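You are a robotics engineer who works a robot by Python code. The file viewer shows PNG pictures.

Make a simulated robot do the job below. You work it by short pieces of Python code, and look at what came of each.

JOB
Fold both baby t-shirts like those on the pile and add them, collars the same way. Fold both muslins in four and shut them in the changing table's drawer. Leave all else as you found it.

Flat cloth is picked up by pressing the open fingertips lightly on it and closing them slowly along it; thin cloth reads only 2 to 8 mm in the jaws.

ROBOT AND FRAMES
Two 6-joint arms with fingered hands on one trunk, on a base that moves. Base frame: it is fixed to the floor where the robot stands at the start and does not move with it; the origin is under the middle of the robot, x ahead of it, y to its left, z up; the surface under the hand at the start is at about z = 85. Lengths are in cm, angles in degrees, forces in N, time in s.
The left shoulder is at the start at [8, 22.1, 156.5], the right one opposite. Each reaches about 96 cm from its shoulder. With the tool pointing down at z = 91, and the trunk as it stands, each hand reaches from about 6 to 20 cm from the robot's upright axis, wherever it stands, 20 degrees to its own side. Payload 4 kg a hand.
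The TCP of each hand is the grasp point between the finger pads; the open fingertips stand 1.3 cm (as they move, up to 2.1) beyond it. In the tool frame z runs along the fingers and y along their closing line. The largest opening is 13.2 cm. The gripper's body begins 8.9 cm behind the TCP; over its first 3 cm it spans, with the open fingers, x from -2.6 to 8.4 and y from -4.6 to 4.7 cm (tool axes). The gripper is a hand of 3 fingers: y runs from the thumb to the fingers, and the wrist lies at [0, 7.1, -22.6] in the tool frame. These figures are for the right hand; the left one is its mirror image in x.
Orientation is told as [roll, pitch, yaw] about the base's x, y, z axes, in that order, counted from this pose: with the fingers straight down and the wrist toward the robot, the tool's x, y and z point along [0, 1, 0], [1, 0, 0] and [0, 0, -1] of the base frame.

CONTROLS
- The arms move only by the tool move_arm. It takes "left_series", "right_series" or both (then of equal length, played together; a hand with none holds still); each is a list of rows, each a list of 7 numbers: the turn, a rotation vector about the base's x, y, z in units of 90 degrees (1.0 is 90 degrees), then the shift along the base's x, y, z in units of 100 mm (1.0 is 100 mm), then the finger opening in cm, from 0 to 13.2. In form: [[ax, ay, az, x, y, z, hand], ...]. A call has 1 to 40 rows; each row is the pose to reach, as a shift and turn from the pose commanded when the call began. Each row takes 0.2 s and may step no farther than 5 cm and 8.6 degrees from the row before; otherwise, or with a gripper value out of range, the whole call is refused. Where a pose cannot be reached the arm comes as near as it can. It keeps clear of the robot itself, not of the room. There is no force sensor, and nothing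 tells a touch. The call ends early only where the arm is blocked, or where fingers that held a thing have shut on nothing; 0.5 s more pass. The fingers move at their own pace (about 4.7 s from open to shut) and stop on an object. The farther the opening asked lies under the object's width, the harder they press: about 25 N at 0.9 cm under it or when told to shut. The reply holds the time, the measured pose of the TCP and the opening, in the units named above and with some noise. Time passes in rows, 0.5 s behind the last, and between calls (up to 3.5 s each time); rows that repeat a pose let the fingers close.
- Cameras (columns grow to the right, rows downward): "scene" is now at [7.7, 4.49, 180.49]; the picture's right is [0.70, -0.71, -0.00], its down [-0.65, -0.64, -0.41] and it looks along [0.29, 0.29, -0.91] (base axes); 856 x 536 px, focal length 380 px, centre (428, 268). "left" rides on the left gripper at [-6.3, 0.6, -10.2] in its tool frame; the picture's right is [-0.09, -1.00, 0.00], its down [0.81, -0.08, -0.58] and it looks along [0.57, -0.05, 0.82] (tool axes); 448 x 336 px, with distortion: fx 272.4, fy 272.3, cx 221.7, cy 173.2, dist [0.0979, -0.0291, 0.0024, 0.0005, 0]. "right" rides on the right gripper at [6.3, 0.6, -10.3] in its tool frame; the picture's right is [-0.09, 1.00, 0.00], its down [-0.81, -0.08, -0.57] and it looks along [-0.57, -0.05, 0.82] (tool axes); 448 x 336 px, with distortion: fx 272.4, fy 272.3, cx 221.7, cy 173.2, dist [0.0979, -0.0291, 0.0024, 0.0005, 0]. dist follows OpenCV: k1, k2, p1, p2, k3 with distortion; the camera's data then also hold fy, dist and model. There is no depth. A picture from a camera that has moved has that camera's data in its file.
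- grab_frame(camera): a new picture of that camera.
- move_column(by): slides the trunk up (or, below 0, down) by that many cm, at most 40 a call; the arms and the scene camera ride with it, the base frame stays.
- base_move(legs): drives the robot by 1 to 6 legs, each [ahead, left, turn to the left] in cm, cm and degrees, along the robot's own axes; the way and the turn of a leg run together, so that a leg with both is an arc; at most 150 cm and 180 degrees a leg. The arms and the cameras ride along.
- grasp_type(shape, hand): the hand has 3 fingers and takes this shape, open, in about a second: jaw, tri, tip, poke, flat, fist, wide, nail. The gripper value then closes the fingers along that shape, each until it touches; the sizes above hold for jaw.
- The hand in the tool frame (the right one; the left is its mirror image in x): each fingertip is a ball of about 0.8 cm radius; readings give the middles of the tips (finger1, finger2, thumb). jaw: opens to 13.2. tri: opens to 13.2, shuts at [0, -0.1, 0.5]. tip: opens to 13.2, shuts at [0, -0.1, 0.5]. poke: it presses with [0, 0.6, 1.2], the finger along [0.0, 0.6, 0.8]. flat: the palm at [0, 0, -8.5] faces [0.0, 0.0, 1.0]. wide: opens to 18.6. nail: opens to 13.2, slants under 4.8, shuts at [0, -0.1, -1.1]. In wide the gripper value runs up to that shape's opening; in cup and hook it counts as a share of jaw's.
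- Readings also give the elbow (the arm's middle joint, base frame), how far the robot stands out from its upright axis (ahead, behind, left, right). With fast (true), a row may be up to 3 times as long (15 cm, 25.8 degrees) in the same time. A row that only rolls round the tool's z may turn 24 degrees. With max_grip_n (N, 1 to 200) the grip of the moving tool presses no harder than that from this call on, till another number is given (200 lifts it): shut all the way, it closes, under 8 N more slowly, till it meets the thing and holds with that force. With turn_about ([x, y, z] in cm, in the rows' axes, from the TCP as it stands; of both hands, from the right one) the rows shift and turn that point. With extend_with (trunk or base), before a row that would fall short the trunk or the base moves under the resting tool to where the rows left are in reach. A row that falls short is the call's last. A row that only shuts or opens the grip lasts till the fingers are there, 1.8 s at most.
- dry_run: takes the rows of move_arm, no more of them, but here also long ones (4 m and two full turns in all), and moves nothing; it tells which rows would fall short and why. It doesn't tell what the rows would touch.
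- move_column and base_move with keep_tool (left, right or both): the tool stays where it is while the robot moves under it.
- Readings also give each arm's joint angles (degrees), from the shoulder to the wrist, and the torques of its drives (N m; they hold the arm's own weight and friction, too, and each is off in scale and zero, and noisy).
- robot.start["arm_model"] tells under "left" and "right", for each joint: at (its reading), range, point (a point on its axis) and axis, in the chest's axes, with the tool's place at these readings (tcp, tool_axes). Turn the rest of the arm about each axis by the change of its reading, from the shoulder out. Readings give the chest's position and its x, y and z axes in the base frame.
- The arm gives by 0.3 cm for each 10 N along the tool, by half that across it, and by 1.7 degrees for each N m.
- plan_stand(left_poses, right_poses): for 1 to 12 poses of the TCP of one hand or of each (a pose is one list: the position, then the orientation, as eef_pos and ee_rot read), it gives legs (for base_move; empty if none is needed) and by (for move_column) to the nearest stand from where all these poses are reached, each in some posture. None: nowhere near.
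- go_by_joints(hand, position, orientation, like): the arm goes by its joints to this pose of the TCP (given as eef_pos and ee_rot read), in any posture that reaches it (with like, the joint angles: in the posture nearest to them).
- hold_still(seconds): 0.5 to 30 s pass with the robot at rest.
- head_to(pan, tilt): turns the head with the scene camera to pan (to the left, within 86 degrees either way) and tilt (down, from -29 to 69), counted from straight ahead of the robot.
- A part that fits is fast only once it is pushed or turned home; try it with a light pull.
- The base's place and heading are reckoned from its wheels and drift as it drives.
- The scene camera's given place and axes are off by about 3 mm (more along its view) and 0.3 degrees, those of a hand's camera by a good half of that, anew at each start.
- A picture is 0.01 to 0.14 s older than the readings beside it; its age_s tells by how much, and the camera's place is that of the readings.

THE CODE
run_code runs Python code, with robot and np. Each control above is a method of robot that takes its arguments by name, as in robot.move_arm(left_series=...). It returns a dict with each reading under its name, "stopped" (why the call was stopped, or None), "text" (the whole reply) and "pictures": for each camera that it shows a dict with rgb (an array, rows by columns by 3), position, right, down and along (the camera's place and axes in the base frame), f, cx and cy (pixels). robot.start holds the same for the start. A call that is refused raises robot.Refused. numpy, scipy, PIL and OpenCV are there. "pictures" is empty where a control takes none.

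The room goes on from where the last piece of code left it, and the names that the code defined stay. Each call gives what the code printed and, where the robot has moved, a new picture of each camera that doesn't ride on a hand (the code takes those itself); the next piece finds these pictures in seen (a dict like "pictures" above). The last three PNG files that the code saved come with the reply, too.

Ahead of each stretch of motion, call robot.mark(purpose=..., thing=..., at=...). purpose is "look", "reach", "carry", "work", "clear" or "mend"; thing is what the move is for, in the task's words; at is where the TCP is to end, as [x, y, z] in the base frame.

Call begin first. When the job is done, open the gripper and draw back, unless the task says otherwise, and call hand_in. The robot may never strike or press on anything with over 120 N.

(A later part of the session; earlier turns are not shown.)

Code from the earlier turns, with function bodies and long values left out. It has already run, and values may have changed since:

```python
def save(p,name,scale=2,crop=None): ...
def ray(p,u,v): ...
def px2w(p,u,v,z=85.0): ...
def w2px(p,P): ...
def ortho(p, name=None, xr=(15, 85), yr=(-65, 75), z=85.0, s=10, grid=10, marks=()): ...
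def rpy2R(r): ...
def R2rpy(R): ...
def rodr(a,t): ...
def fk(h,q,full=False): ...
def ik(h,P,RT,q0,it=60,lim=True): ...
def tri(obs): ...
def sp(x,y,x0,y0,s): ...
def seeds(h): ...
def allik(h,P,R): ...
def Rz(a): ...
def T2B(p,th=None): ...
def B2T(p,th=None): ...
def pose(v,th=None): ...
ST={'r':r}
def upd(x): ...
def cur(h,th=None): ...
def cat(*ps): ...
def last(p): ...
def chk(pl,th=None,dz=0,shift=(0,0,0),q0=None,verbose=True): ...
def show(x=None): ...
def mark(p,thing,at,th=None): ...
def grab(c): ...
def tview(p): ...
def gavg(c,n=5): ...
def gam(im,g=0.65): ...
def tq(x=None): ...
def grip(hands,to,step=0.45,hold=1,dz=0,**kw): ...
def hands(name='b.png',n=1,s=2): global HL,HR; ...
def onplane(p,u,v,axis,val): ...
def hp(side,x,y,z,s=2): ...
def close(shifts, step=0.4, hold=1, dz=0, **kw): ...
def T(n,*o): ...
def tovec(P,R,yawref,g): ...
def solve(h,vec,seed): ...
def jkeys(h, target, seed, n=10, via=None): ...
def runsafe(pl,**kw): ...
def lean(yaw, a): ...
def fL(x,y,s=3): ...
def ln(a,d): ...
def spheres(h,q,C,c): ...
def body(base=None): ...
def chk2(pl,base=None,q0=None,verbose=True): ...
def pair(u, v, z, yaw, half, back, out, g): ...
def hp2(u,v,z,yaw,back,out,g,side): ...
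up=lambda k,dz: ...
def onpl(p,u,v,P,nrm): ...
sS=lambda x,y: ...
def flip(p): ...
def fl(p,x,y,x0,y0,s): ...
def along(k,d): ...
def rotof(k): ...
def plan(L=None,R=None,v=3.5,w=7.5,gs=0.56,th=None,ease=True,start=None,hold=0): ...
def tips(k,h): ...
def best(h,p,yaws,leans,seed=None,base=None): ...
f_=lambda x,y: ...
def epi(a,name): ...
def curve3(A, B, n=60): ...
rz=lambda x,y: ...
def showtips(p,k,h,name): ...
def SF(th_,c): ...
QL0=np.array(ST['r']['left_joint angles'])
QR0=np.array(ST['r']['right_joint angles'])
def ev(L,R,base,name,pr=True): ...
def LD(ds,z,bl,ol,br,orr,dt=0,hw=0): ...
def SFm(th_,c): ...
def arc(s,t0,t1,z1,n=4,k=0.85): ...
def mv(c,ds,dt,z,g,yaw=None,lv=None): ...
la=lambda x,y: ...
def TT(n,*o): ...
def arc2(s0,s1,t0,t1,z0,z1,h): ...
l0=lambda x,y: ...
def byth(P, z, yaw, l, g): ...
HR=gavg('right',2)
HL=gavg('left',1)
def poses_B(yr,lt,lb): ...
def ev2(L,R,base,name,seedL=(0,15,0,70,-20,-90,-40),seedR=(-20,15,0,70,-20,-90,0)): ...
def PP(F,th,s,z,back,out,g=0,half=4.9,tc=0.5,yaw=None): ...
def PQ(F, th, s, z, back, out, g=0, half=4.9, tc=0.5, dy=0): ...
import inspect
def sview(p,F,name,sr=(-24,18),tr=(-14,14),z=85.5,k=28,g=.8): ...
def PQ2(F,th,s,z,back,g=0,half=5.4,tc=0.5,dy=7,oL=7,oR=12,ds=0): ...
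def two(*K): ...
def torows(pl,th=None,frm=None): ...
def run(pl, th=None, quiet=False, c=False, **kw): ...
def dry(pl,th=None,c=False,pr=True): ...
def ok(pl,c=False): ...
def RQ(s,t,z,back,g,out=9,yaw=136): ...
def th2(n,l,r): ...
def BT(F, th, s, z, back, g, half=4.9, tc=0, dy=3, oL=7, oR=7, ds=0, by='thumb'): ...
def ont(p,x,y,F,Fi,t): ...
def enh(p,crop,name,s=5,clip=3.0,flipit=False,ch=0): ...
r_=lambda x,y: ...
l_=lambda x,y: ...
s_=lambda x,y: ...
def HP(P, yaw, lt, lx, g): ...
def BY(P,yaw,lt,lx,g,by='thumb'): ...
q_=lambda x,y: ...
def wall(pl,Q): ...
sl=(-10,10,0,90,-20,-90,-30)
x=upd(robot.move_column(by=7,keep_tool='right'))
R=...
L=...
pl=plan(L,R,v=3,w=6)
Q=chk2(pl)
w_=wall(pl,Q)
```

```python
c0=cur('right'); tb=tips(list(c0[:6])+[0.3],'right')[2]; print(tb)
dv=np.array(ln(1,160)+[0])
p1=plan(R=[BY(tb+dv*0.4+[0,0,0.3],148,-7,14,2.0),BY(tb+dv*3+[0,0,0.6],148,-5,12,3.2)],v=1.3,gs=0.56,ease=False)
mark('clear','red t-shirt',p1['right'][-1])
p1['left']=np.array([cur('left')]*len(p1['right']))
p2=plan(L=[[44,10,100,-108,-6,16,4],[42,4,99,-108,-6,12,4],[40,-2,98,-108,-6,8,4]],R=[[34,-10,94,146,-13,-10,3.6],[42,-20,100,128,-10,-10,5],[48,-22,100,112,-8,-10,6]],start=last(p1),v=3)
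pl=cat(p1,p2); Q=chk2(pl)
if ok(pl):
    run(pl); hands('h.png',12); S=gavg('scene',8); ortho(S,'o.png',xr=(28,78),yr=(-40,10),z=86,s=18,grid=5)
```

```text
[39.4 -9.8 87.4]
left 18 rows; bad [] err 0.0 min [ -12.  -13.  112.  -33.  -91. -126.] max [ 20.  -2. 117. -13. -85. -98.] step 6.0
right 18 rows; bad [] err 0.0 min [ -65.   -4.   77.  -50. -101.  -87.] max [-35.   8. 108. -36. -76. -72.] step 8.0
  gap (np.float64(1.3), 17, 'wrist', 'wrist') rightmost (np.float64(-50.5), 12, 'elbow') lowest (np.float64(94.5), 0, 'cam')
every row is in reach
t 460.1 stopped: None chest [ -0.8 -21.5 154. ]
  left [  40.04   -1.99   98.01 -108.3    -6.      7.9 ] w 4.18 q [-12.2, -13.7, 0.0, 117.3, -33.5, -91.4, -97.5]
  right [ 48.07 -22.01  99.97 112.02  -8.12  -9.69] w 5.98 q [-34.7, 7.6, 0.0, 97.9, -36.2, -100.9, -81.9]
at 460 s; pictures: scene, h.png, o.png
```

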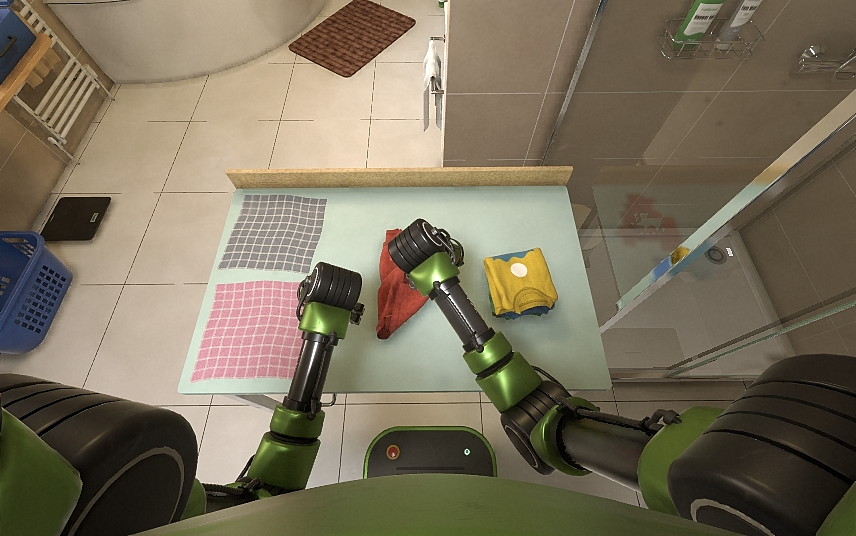

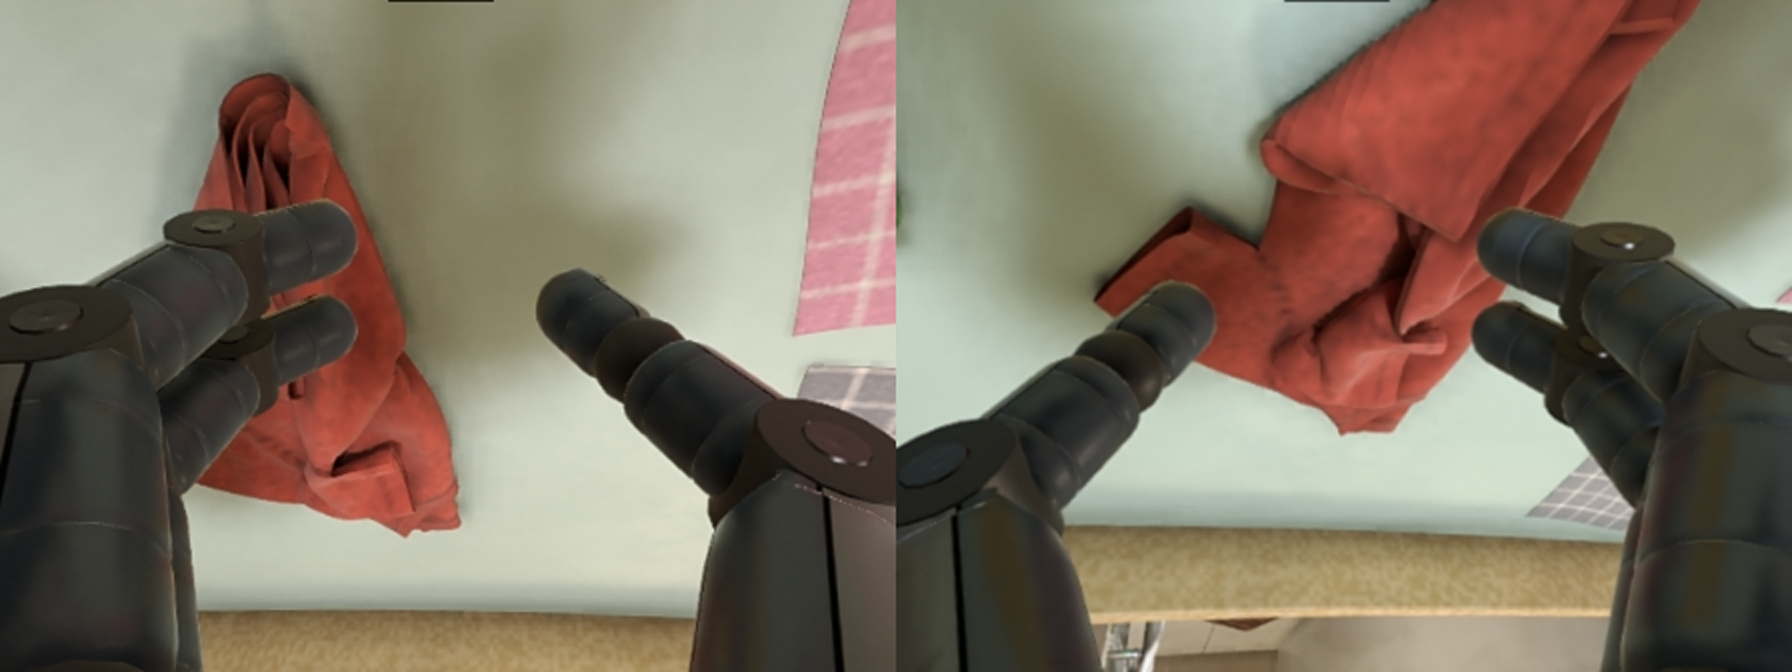

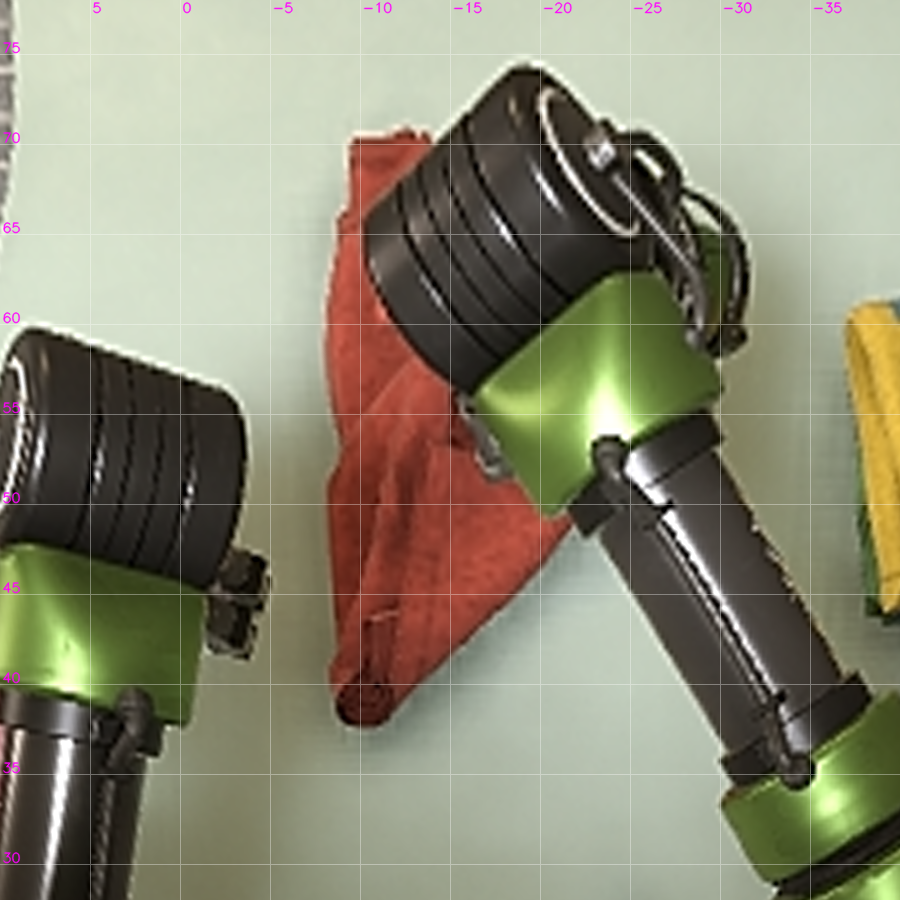

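```python
hands('h.png',30); HL0,HR0=HL,HR
p=dict(HL); p['rgb']=np.ascontiguousarray(HL['rgb'][::-1,::-1]); enh(p,(200,50,370,310),'a.png',5)
p=dict(HR); p['rgb']=np.ascontiguousarray(HR['rgb'][::-1,::-1]); enh(p,(30,100,360,336),'b.png',5)
save(gam(HL['rgb'][::-1,::-1],.6),'c.png',10,crop=(260,205,360,310))
```

```text
at 460 s; pictures: a.png, b.png, c.png
```

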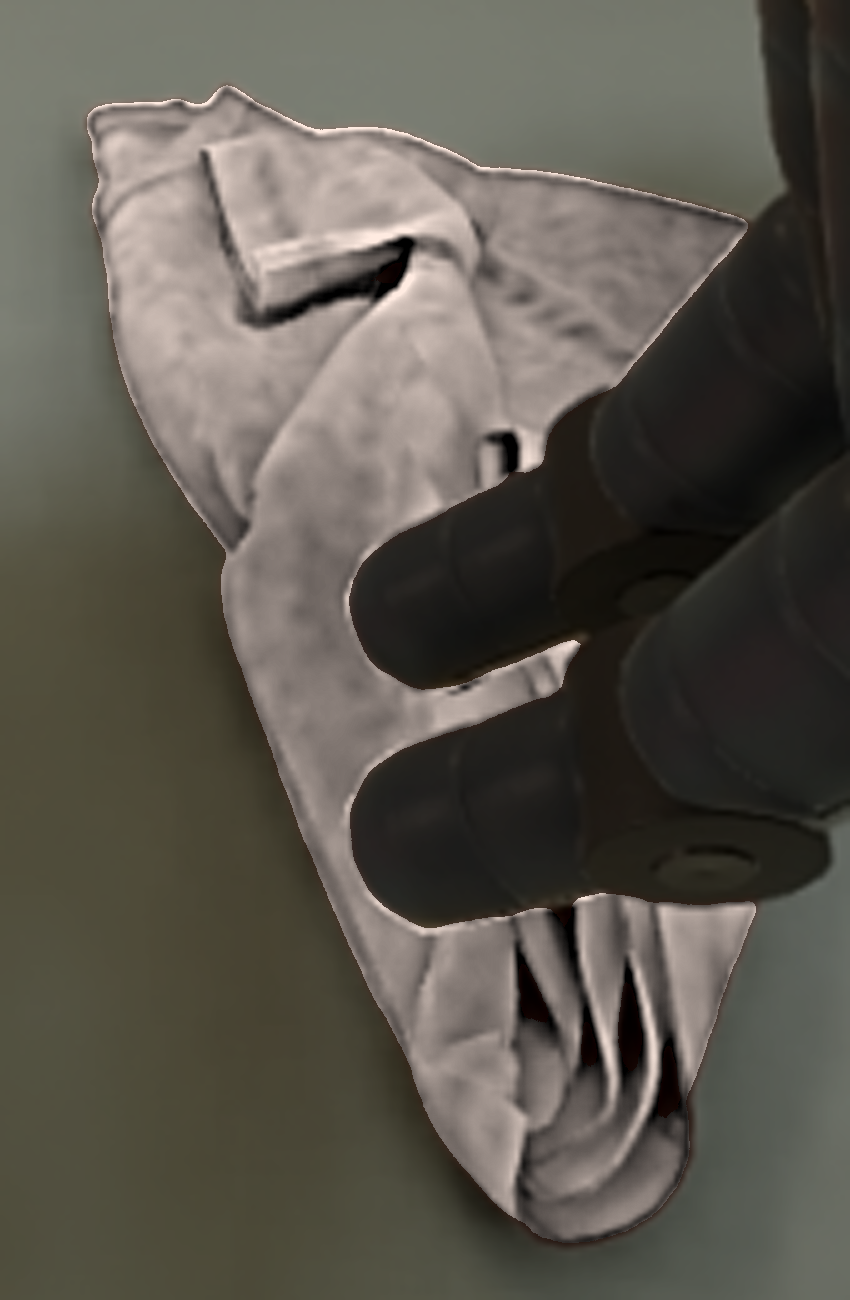

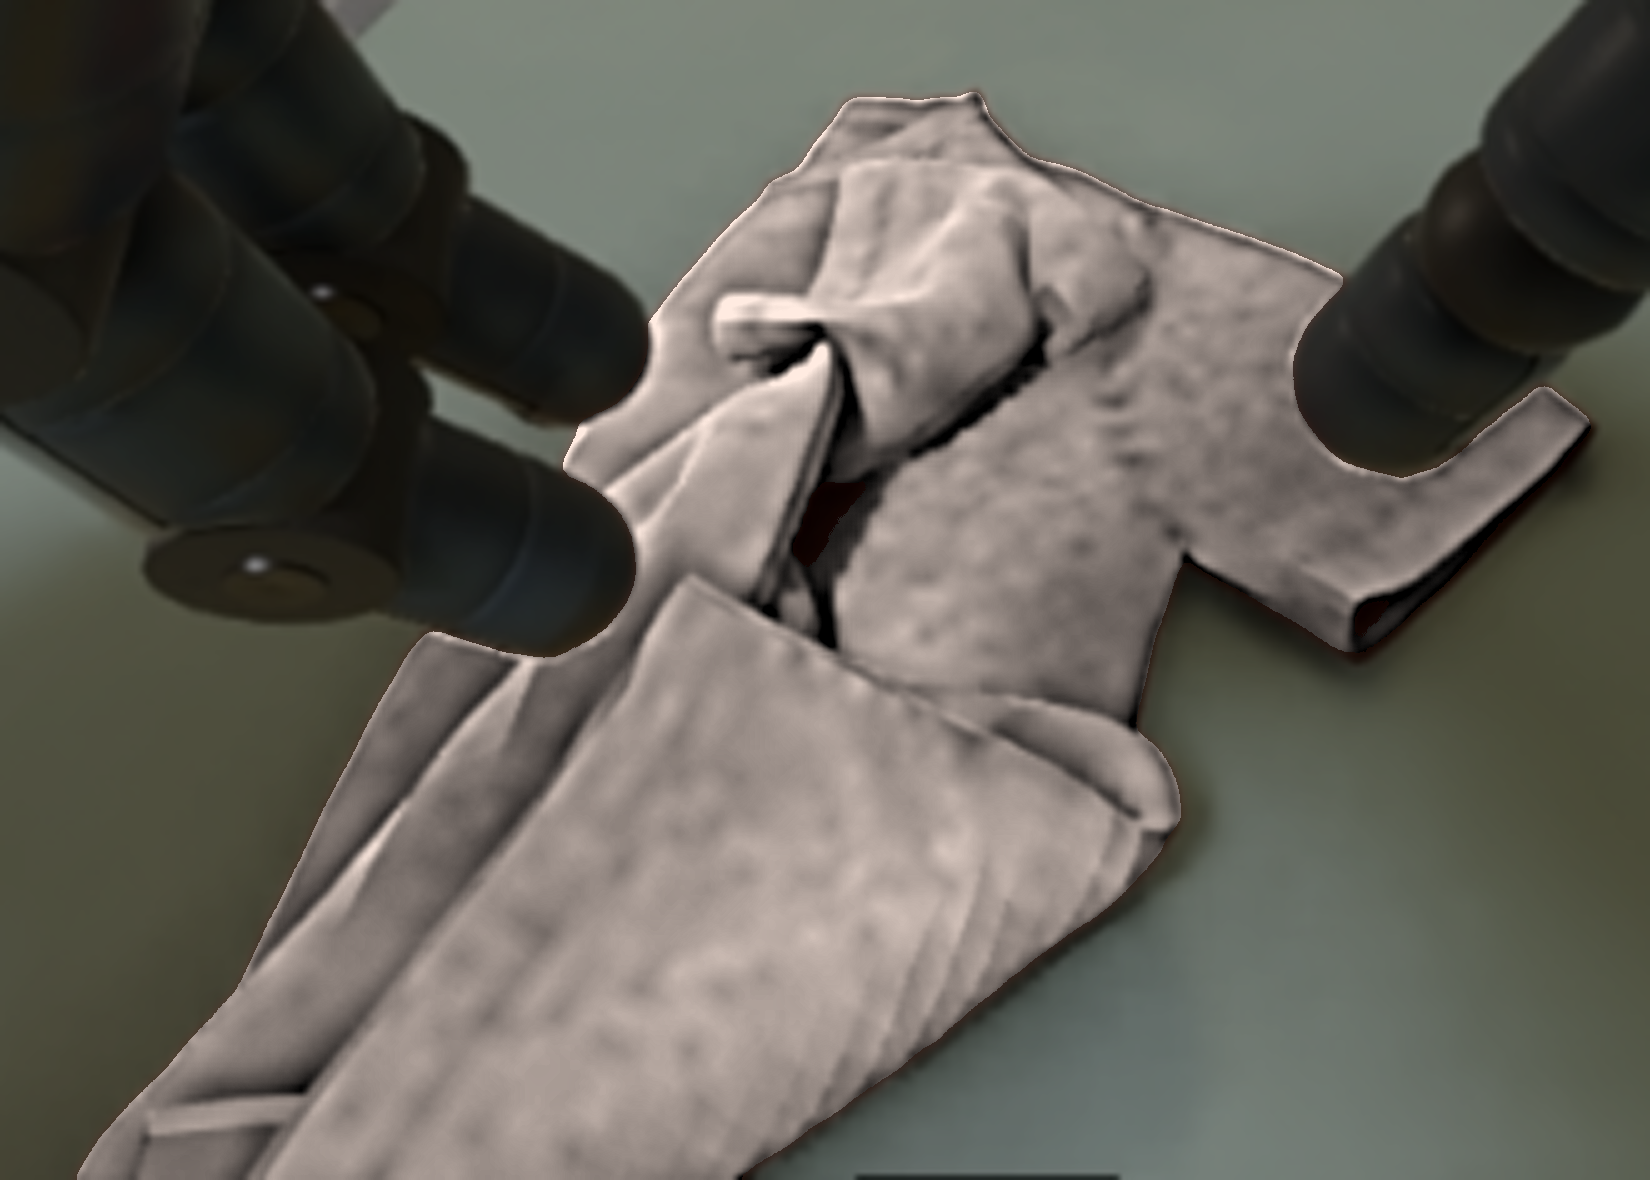

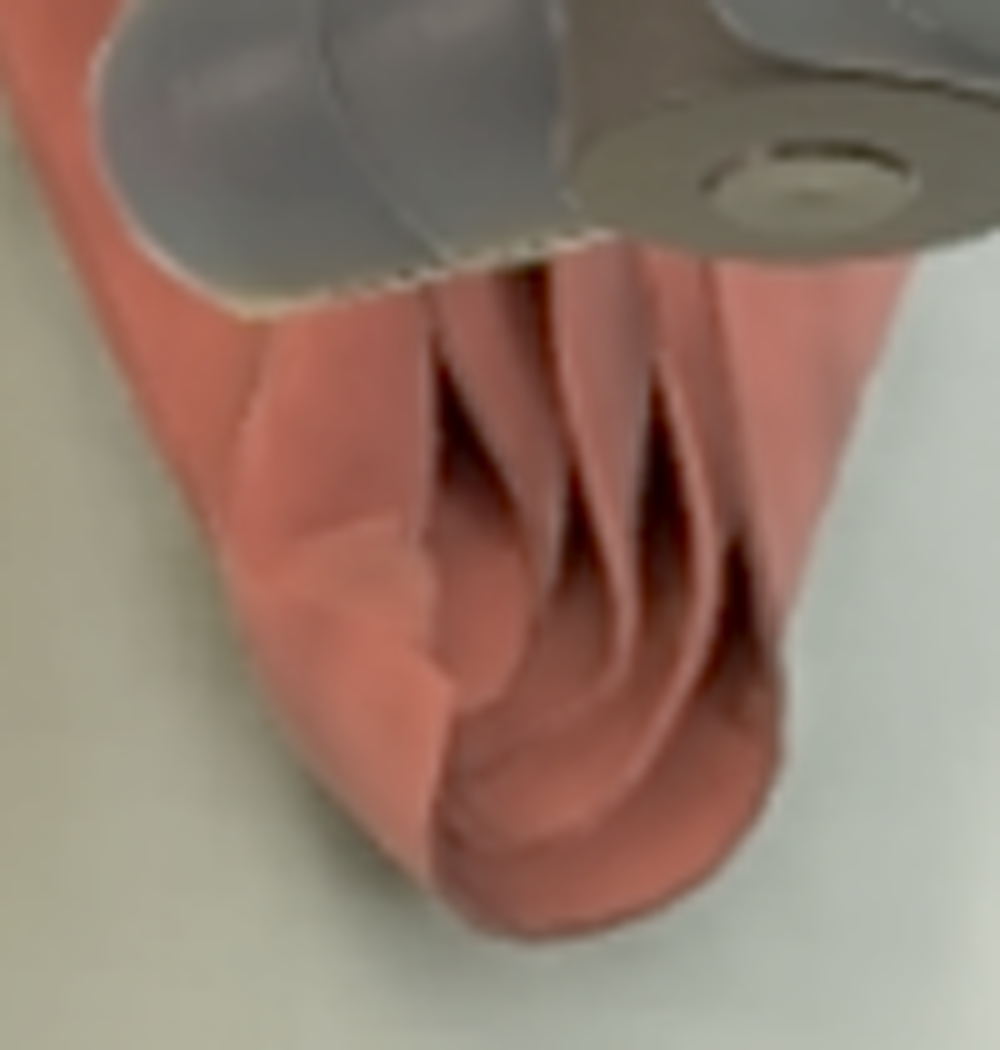

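```python
pl=plan(L=[[42,1,98,-108,-6,10,4]],R=[[51.5,-17.5,94.5,186,-4,-8,4]],v=2.6); Q=chk2(pl)
if ok(pl):
    mark('reach','red t-shirt',[51.5,-17.5,88])
    run(pl); hands('h.png',20); enh(HR,(60,0,400,260),'a.png',4); 
    p=dict(HL); p['rgb']=np.ascontiguousarray(HL['rgb'][::-1,::-1]); enh(p,(240,50,448,330),'b.png',4)
```

```text
left 12 rows; bad [] err 0.0 min [ -11.  -13.  115.  -33.  -91. -104.] max [ -4. -11. 117. -29. -88. -98.] step 1.0
right 12 rows; bad [] err 0.0 min [ -35.    6.   88.  -37.  -98. -146.] max [-32.   8.  97. -16. -52. -84.] step 8.0
  gap (np.float64(1.1), 1, 'wrist', 'wrist') rightmost (np.float64(-49.6), 11, 'upper') lowest (np.float64(102.1), 11, 'palm')
every row is in reach
t 463.2 stopped: None chest [ -0.8 -21.5 154. ]
  left [  41.99    0.98   97.94 -107.7    -6.08   10.05] w 4.18 q [-4.3, -11.5, 0.0, 115.5, -29.4, -87.9, -103.3]
  right [ 51.5  -17.53  94.46 185.89  -3.84  -7.72] w 3.92 q [-32.0, 6.3, 0.0, 88.6, -16.4, -52.4, -146.3]
at 463 s; pictures: scene, h.png, a.png, b.png
```

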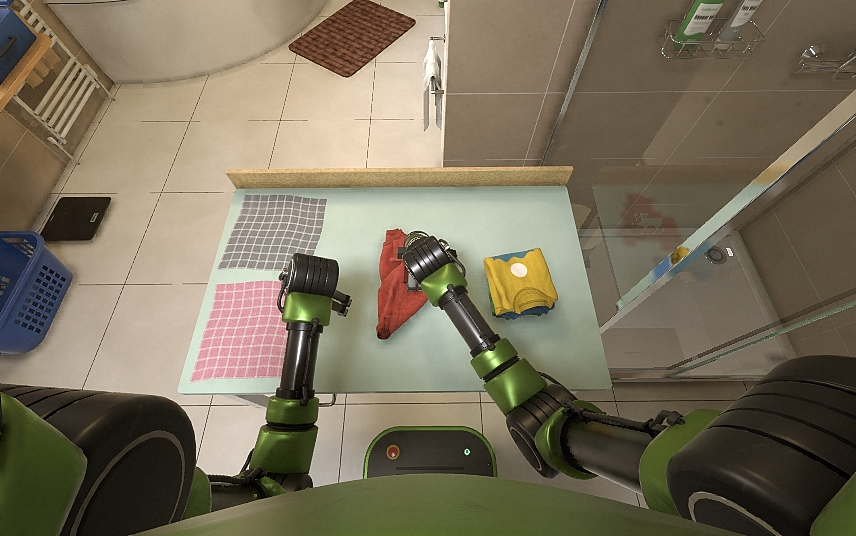

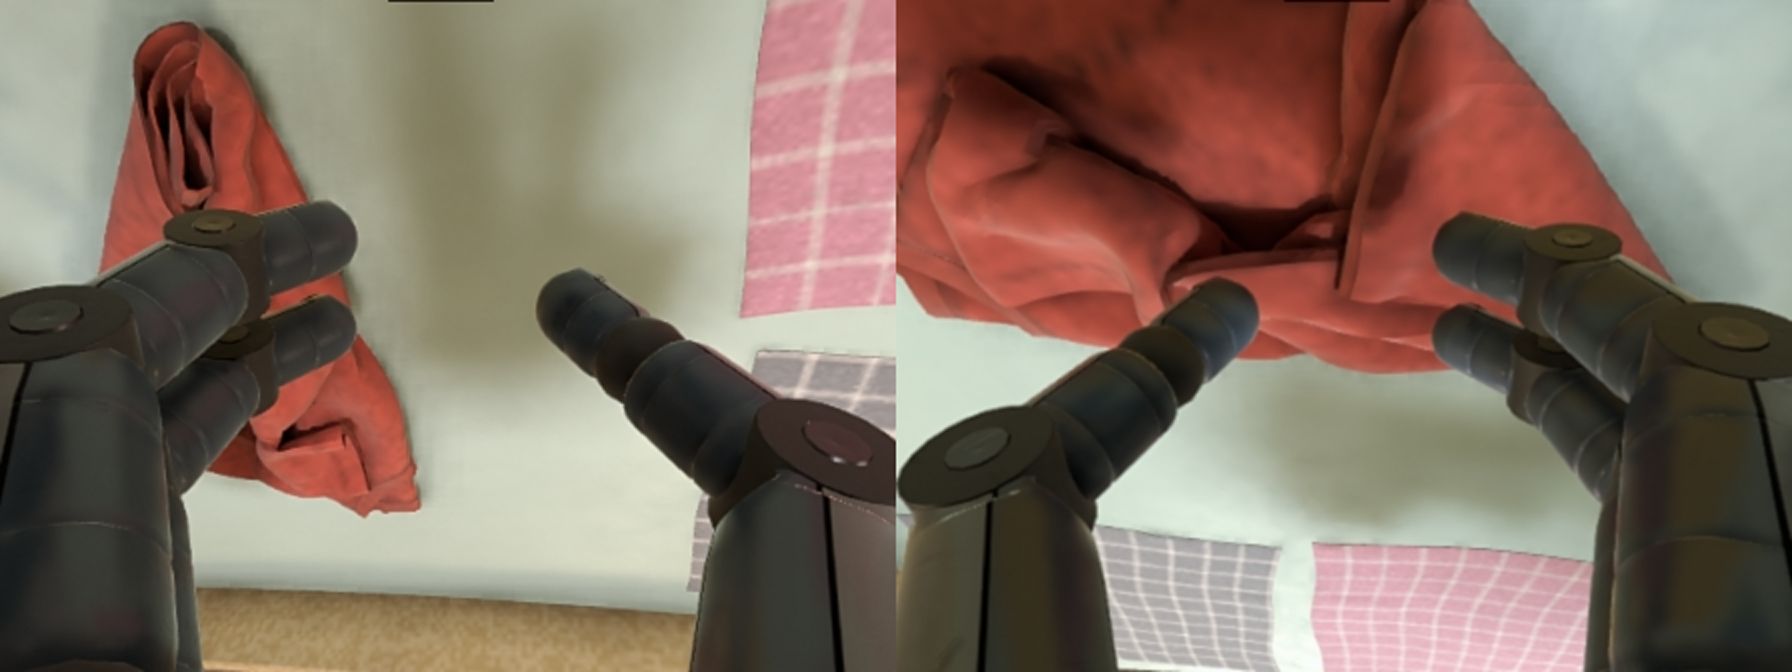

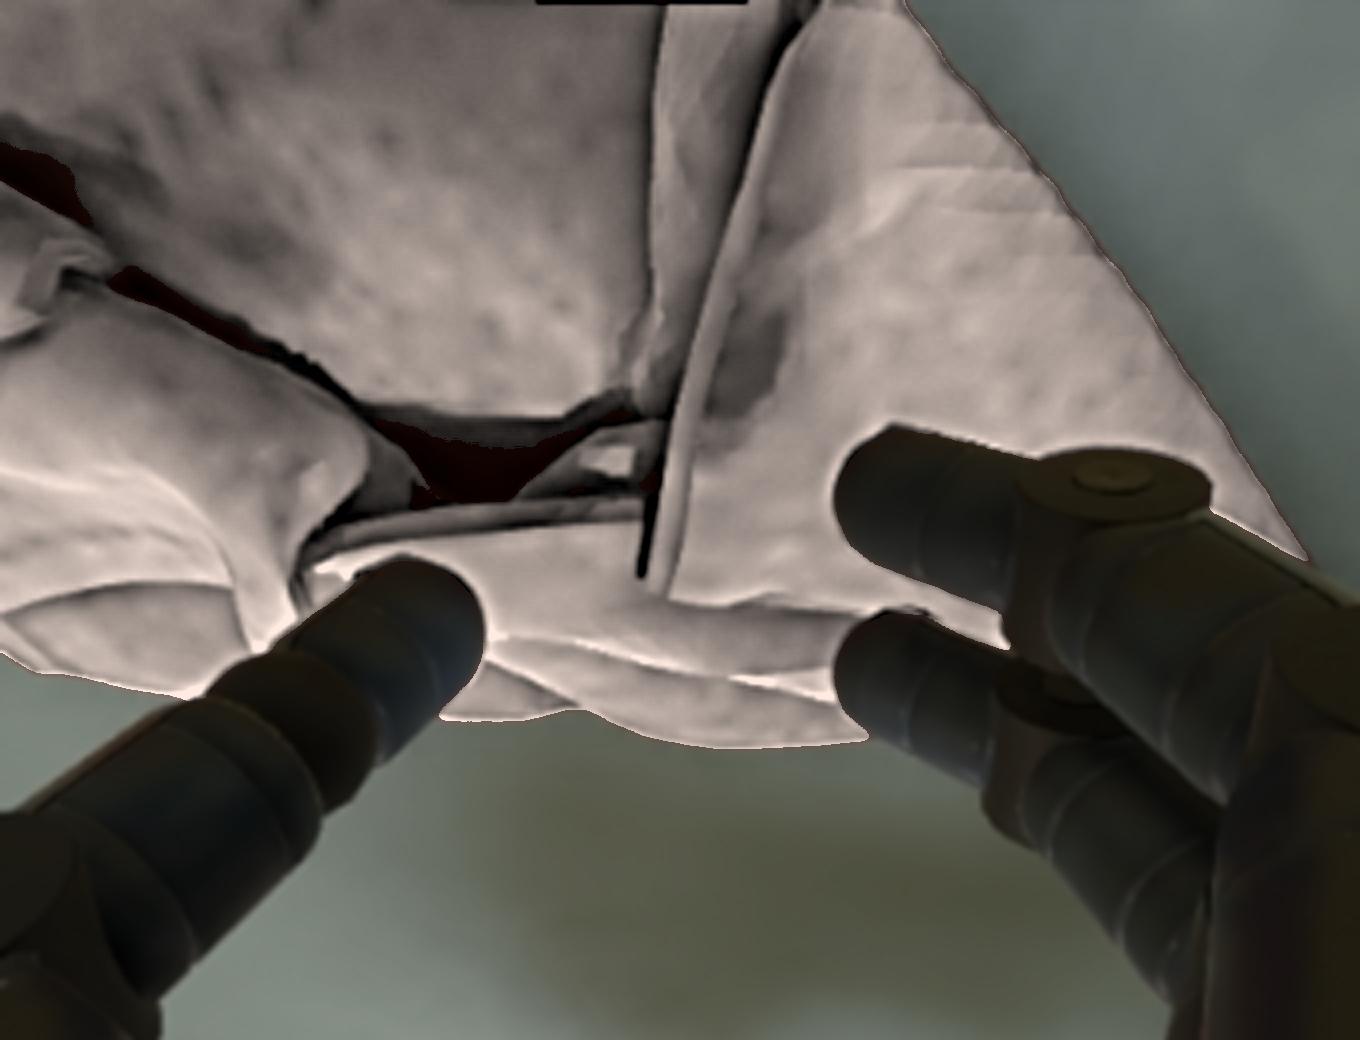

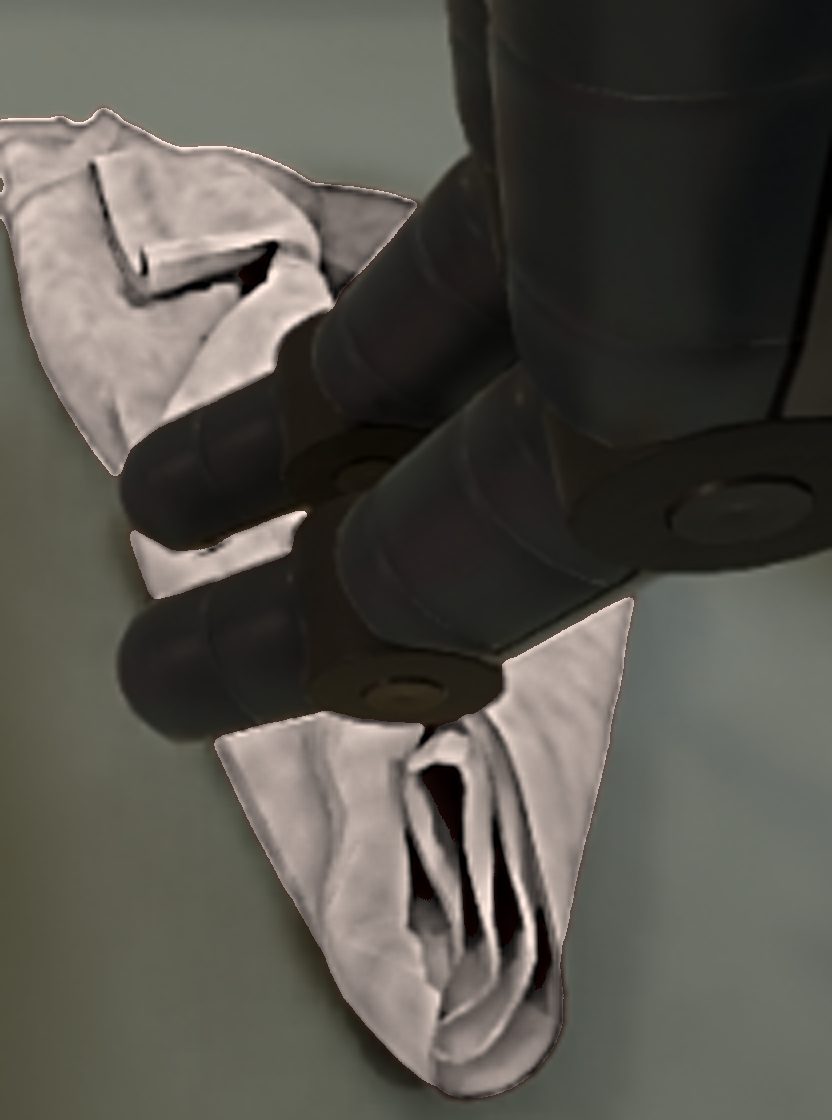

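```python
a_=lambda x,y:fl(HR0,x,y,30,100,5); b_=lambda x,y:(HR,*sp(x,y,60,0,4))
T('corner',a_(690,578),b_(664,598))
T('fold end',a_(1140,818),b_(800,25))
print('lip'); curve3([b_(680,520),b_(688,430),b_(705,340),b_(730,250),b_(760,130)],[a_(690,578),a_(760,610),a_(840,655),a_(980,730),a_(1140,818)])
print('left flap edge'); curve3([b_(630,520),b_(500,527),b_(400,535)],[a_(755,595),a_(790,490),a_(828,365)])
print('under fold'); curve3([b_(655,280),b_(655,150),b_(665,20)],[a_(900,685),a_(1010,695),a_(1100,715),a_(1160,755)])
T('bit',a_(795,590),b_(605,458))
```

```text
corner [ 51.6 -14.4  89.8] [array([0.1, 0.2]), array([ 0.1, -0.3])]
fold end [ 50.1 -22.3  88.2] [array([3.8, 1.9]), array([ 1.5, -8.1])]
lip
[ 51.4 -15.8  89.6] 0.3 0.9
[ 51.3 -16.9  88.9] 0.0 1.8
[ 51.1 -18.1  88.5] 0.7 2.4
[ 50.8 -19.4  88.4] 0.0 2.8
[ 50.5 -20.8  88.1] 1.8 3.4
left flap edge
[ 52.2 -15.1  88.7] 0.2 0.0
[ 54.4 -14.8  88.6] 0.0 0.9
[ 56.2 -14.4  88.4] 0.2 1.5
under fold
[ 51.9 -18.4  87.1] 0.7 0.3
[ 51.9 -20.4  87.5] 0.7 1.3
[ 51.8 -21.8  87.4] 0.4 2.3
bit [ 52.7 -15.6  88. ] [array([-1.4, -1. ]), array([-0.6,  2.4])]
at 463 s; pictures: none, as the robot has not moved
```

```python
g1=BY((48.2,-16.5,90.0),186,14,9,3.5,'f'); g2=BY((48.6,-16.4,89.9),186,16,9,0,'f'); print(np.round(g1,1),tips(g1,'right'),tips(g2,'right'))
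p1=plan(R=[g1],v=1.6,w=5); p2=plan(R=[g2],start=last(p1),gs=0.4,ease=False,hold=1); pl=cat(p1,p2); Q=chk2(pl)
if ok(pl):
    mark('reach','red t-shirt',g2)
    run(p1); HRa=gavg('right',2); run(p2,c=True,max_grip_n=18); hands('h.png',4); save(gam(HRa['rgb'],.7),'a.png',2)
```

```text
[ 50.8 -16.3  89.9 186.   14.9  -7.5   3.5] [[ 48.3 -17.7  89.8]
 [ 48.1 -15.3  90.2]
 [ 53.1 -15.9  88.9]] [[ 48.7 -17.6  89.7]
 [ 48.5 -15.2  90.1]
 [ 50.2 -16.2  89.6]]
right 16 rows; bad [] err 0.0 min [ -32.    8.   67.  -15.  -61. -153.] max [ -29.   18.   86.   -3.  -53. -147.] step 5.0
  gap (np.float64(6.1), 0, 'wrist', 'wrist') rightmost (np.float64(-49.6), 15, 'upper') lowest (np.float64(97.1), 5, 'palm')
every row is in reach
t 464.8 stopped: None chest [ -0.8 -21.4 154. ]
  left [  42.01    0.99   97.93 -107.7    -6.08   10.05] w 4.18 q [-4.3, -11.6, 0.0, 115.5, -29.4, -87.9, -103.3]
  right [ 50.82 -16.22  89.87 186.16  14.86  -7.56] w 3.56 q [-29.0, 17.4, 0.0, 68.8, -3.2, -58.9, -153.2]
t 467.4 stopped: None chest [ -0.8 -21.4 154. ]
  left [  42.      1.     97.93 -107.7    -6.08   10.05] w 4.18 q [-4.3, -11.5, 0.0, 115.5, -29.4, -87.9, -103.3]
  right [ 49.51 -16.33  90.21 186.06  16.96  -7.5 ] w 0.0 q [-29.1, 16.6, 0.0, 70.6, -2.2, -61.8, -153.2]
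at 467 s; pictures: scene, h.png, a.png
```

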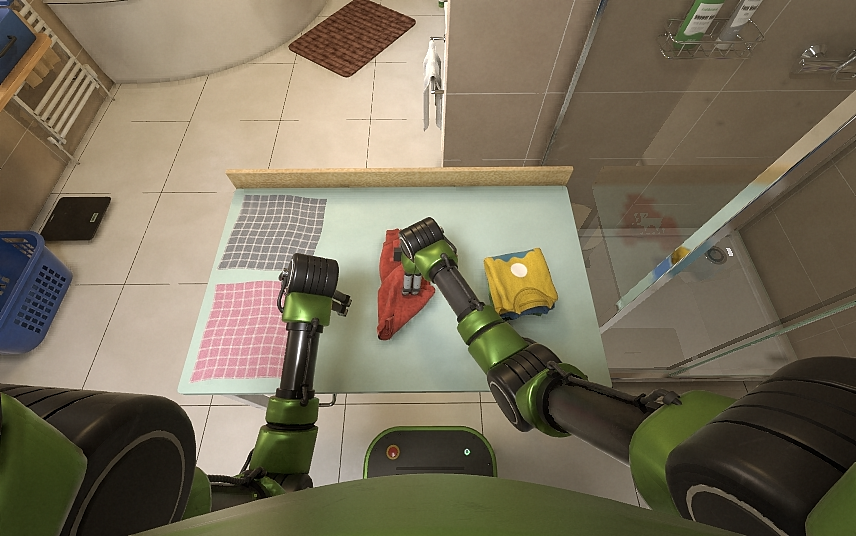

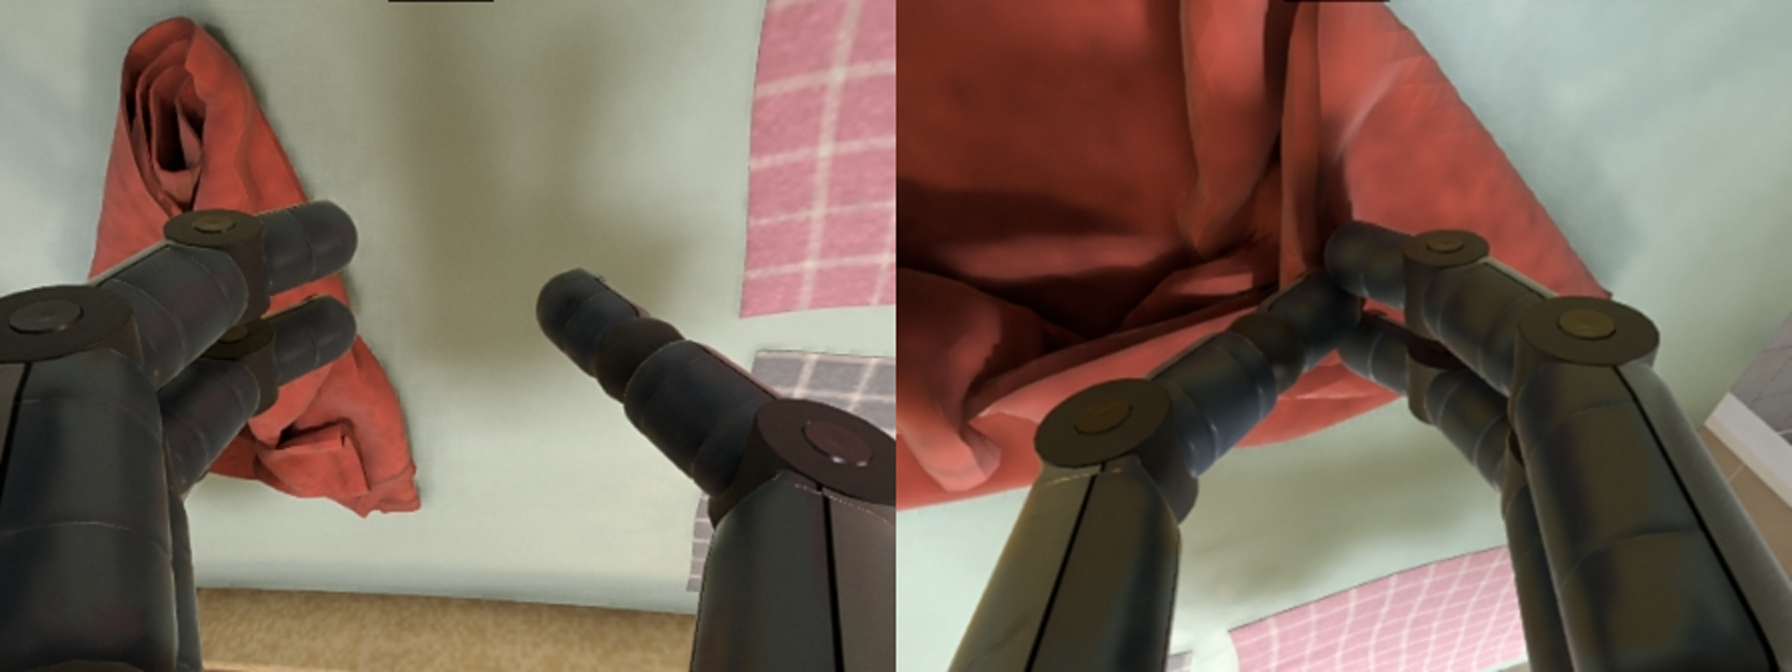

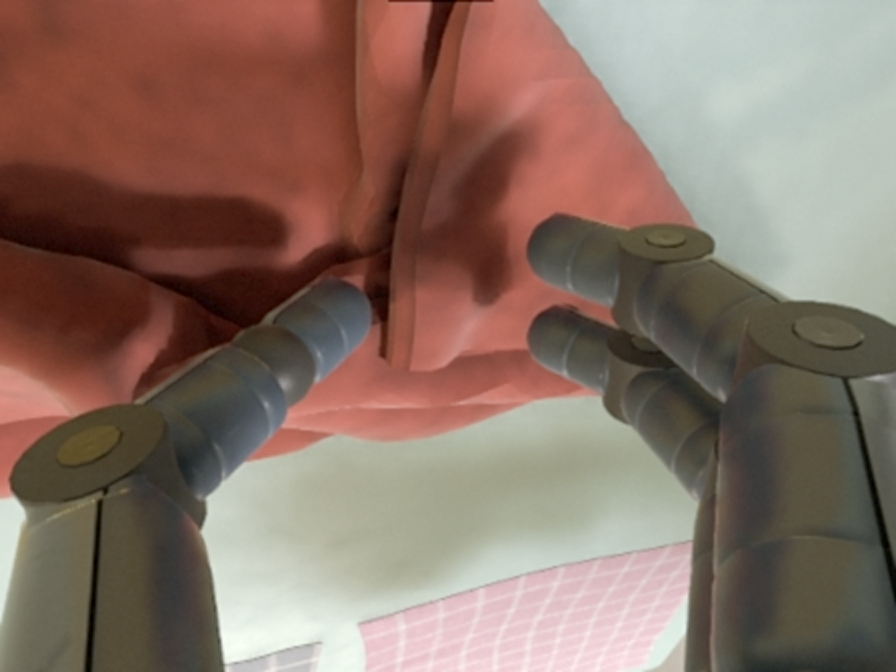

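```python
g0=BY((47.6,-16.8,91.3),186,10,9,3.8,'f')
pl=plan(R=[up(BY((48.4,-16.5,90.9),186,15,9,0.9,'f'),0),g0],v=1.2,w=5,ease=False)
mark('mend','red t-shirt',g0)
run(pl); hands('h.png',16); enh(HR,(110,0,370,230),'a.png',5); p=dict(HRa); enh(p,(110,0,370,230),'b.png',5)
```

```text
t 469.2 stopped: None chest [ -0.8 -21.5 154. ]
  left [  41.99    0.99   97.93 -107.7    -6.08   10.05] w 4.18 q [-4.3, -11.5, 0.0, 115.5, -29.4, -87.9, -103.3]
  right [ 50.29 -16.61  91.27 186.11  10.93  -7.79] w 3.78 q [-29.7, 13.6, 0.0, 76.3, -5.6, -59.2, -151.8]
at 469 s; pictures: scene, h.png, a.png, b.png
```

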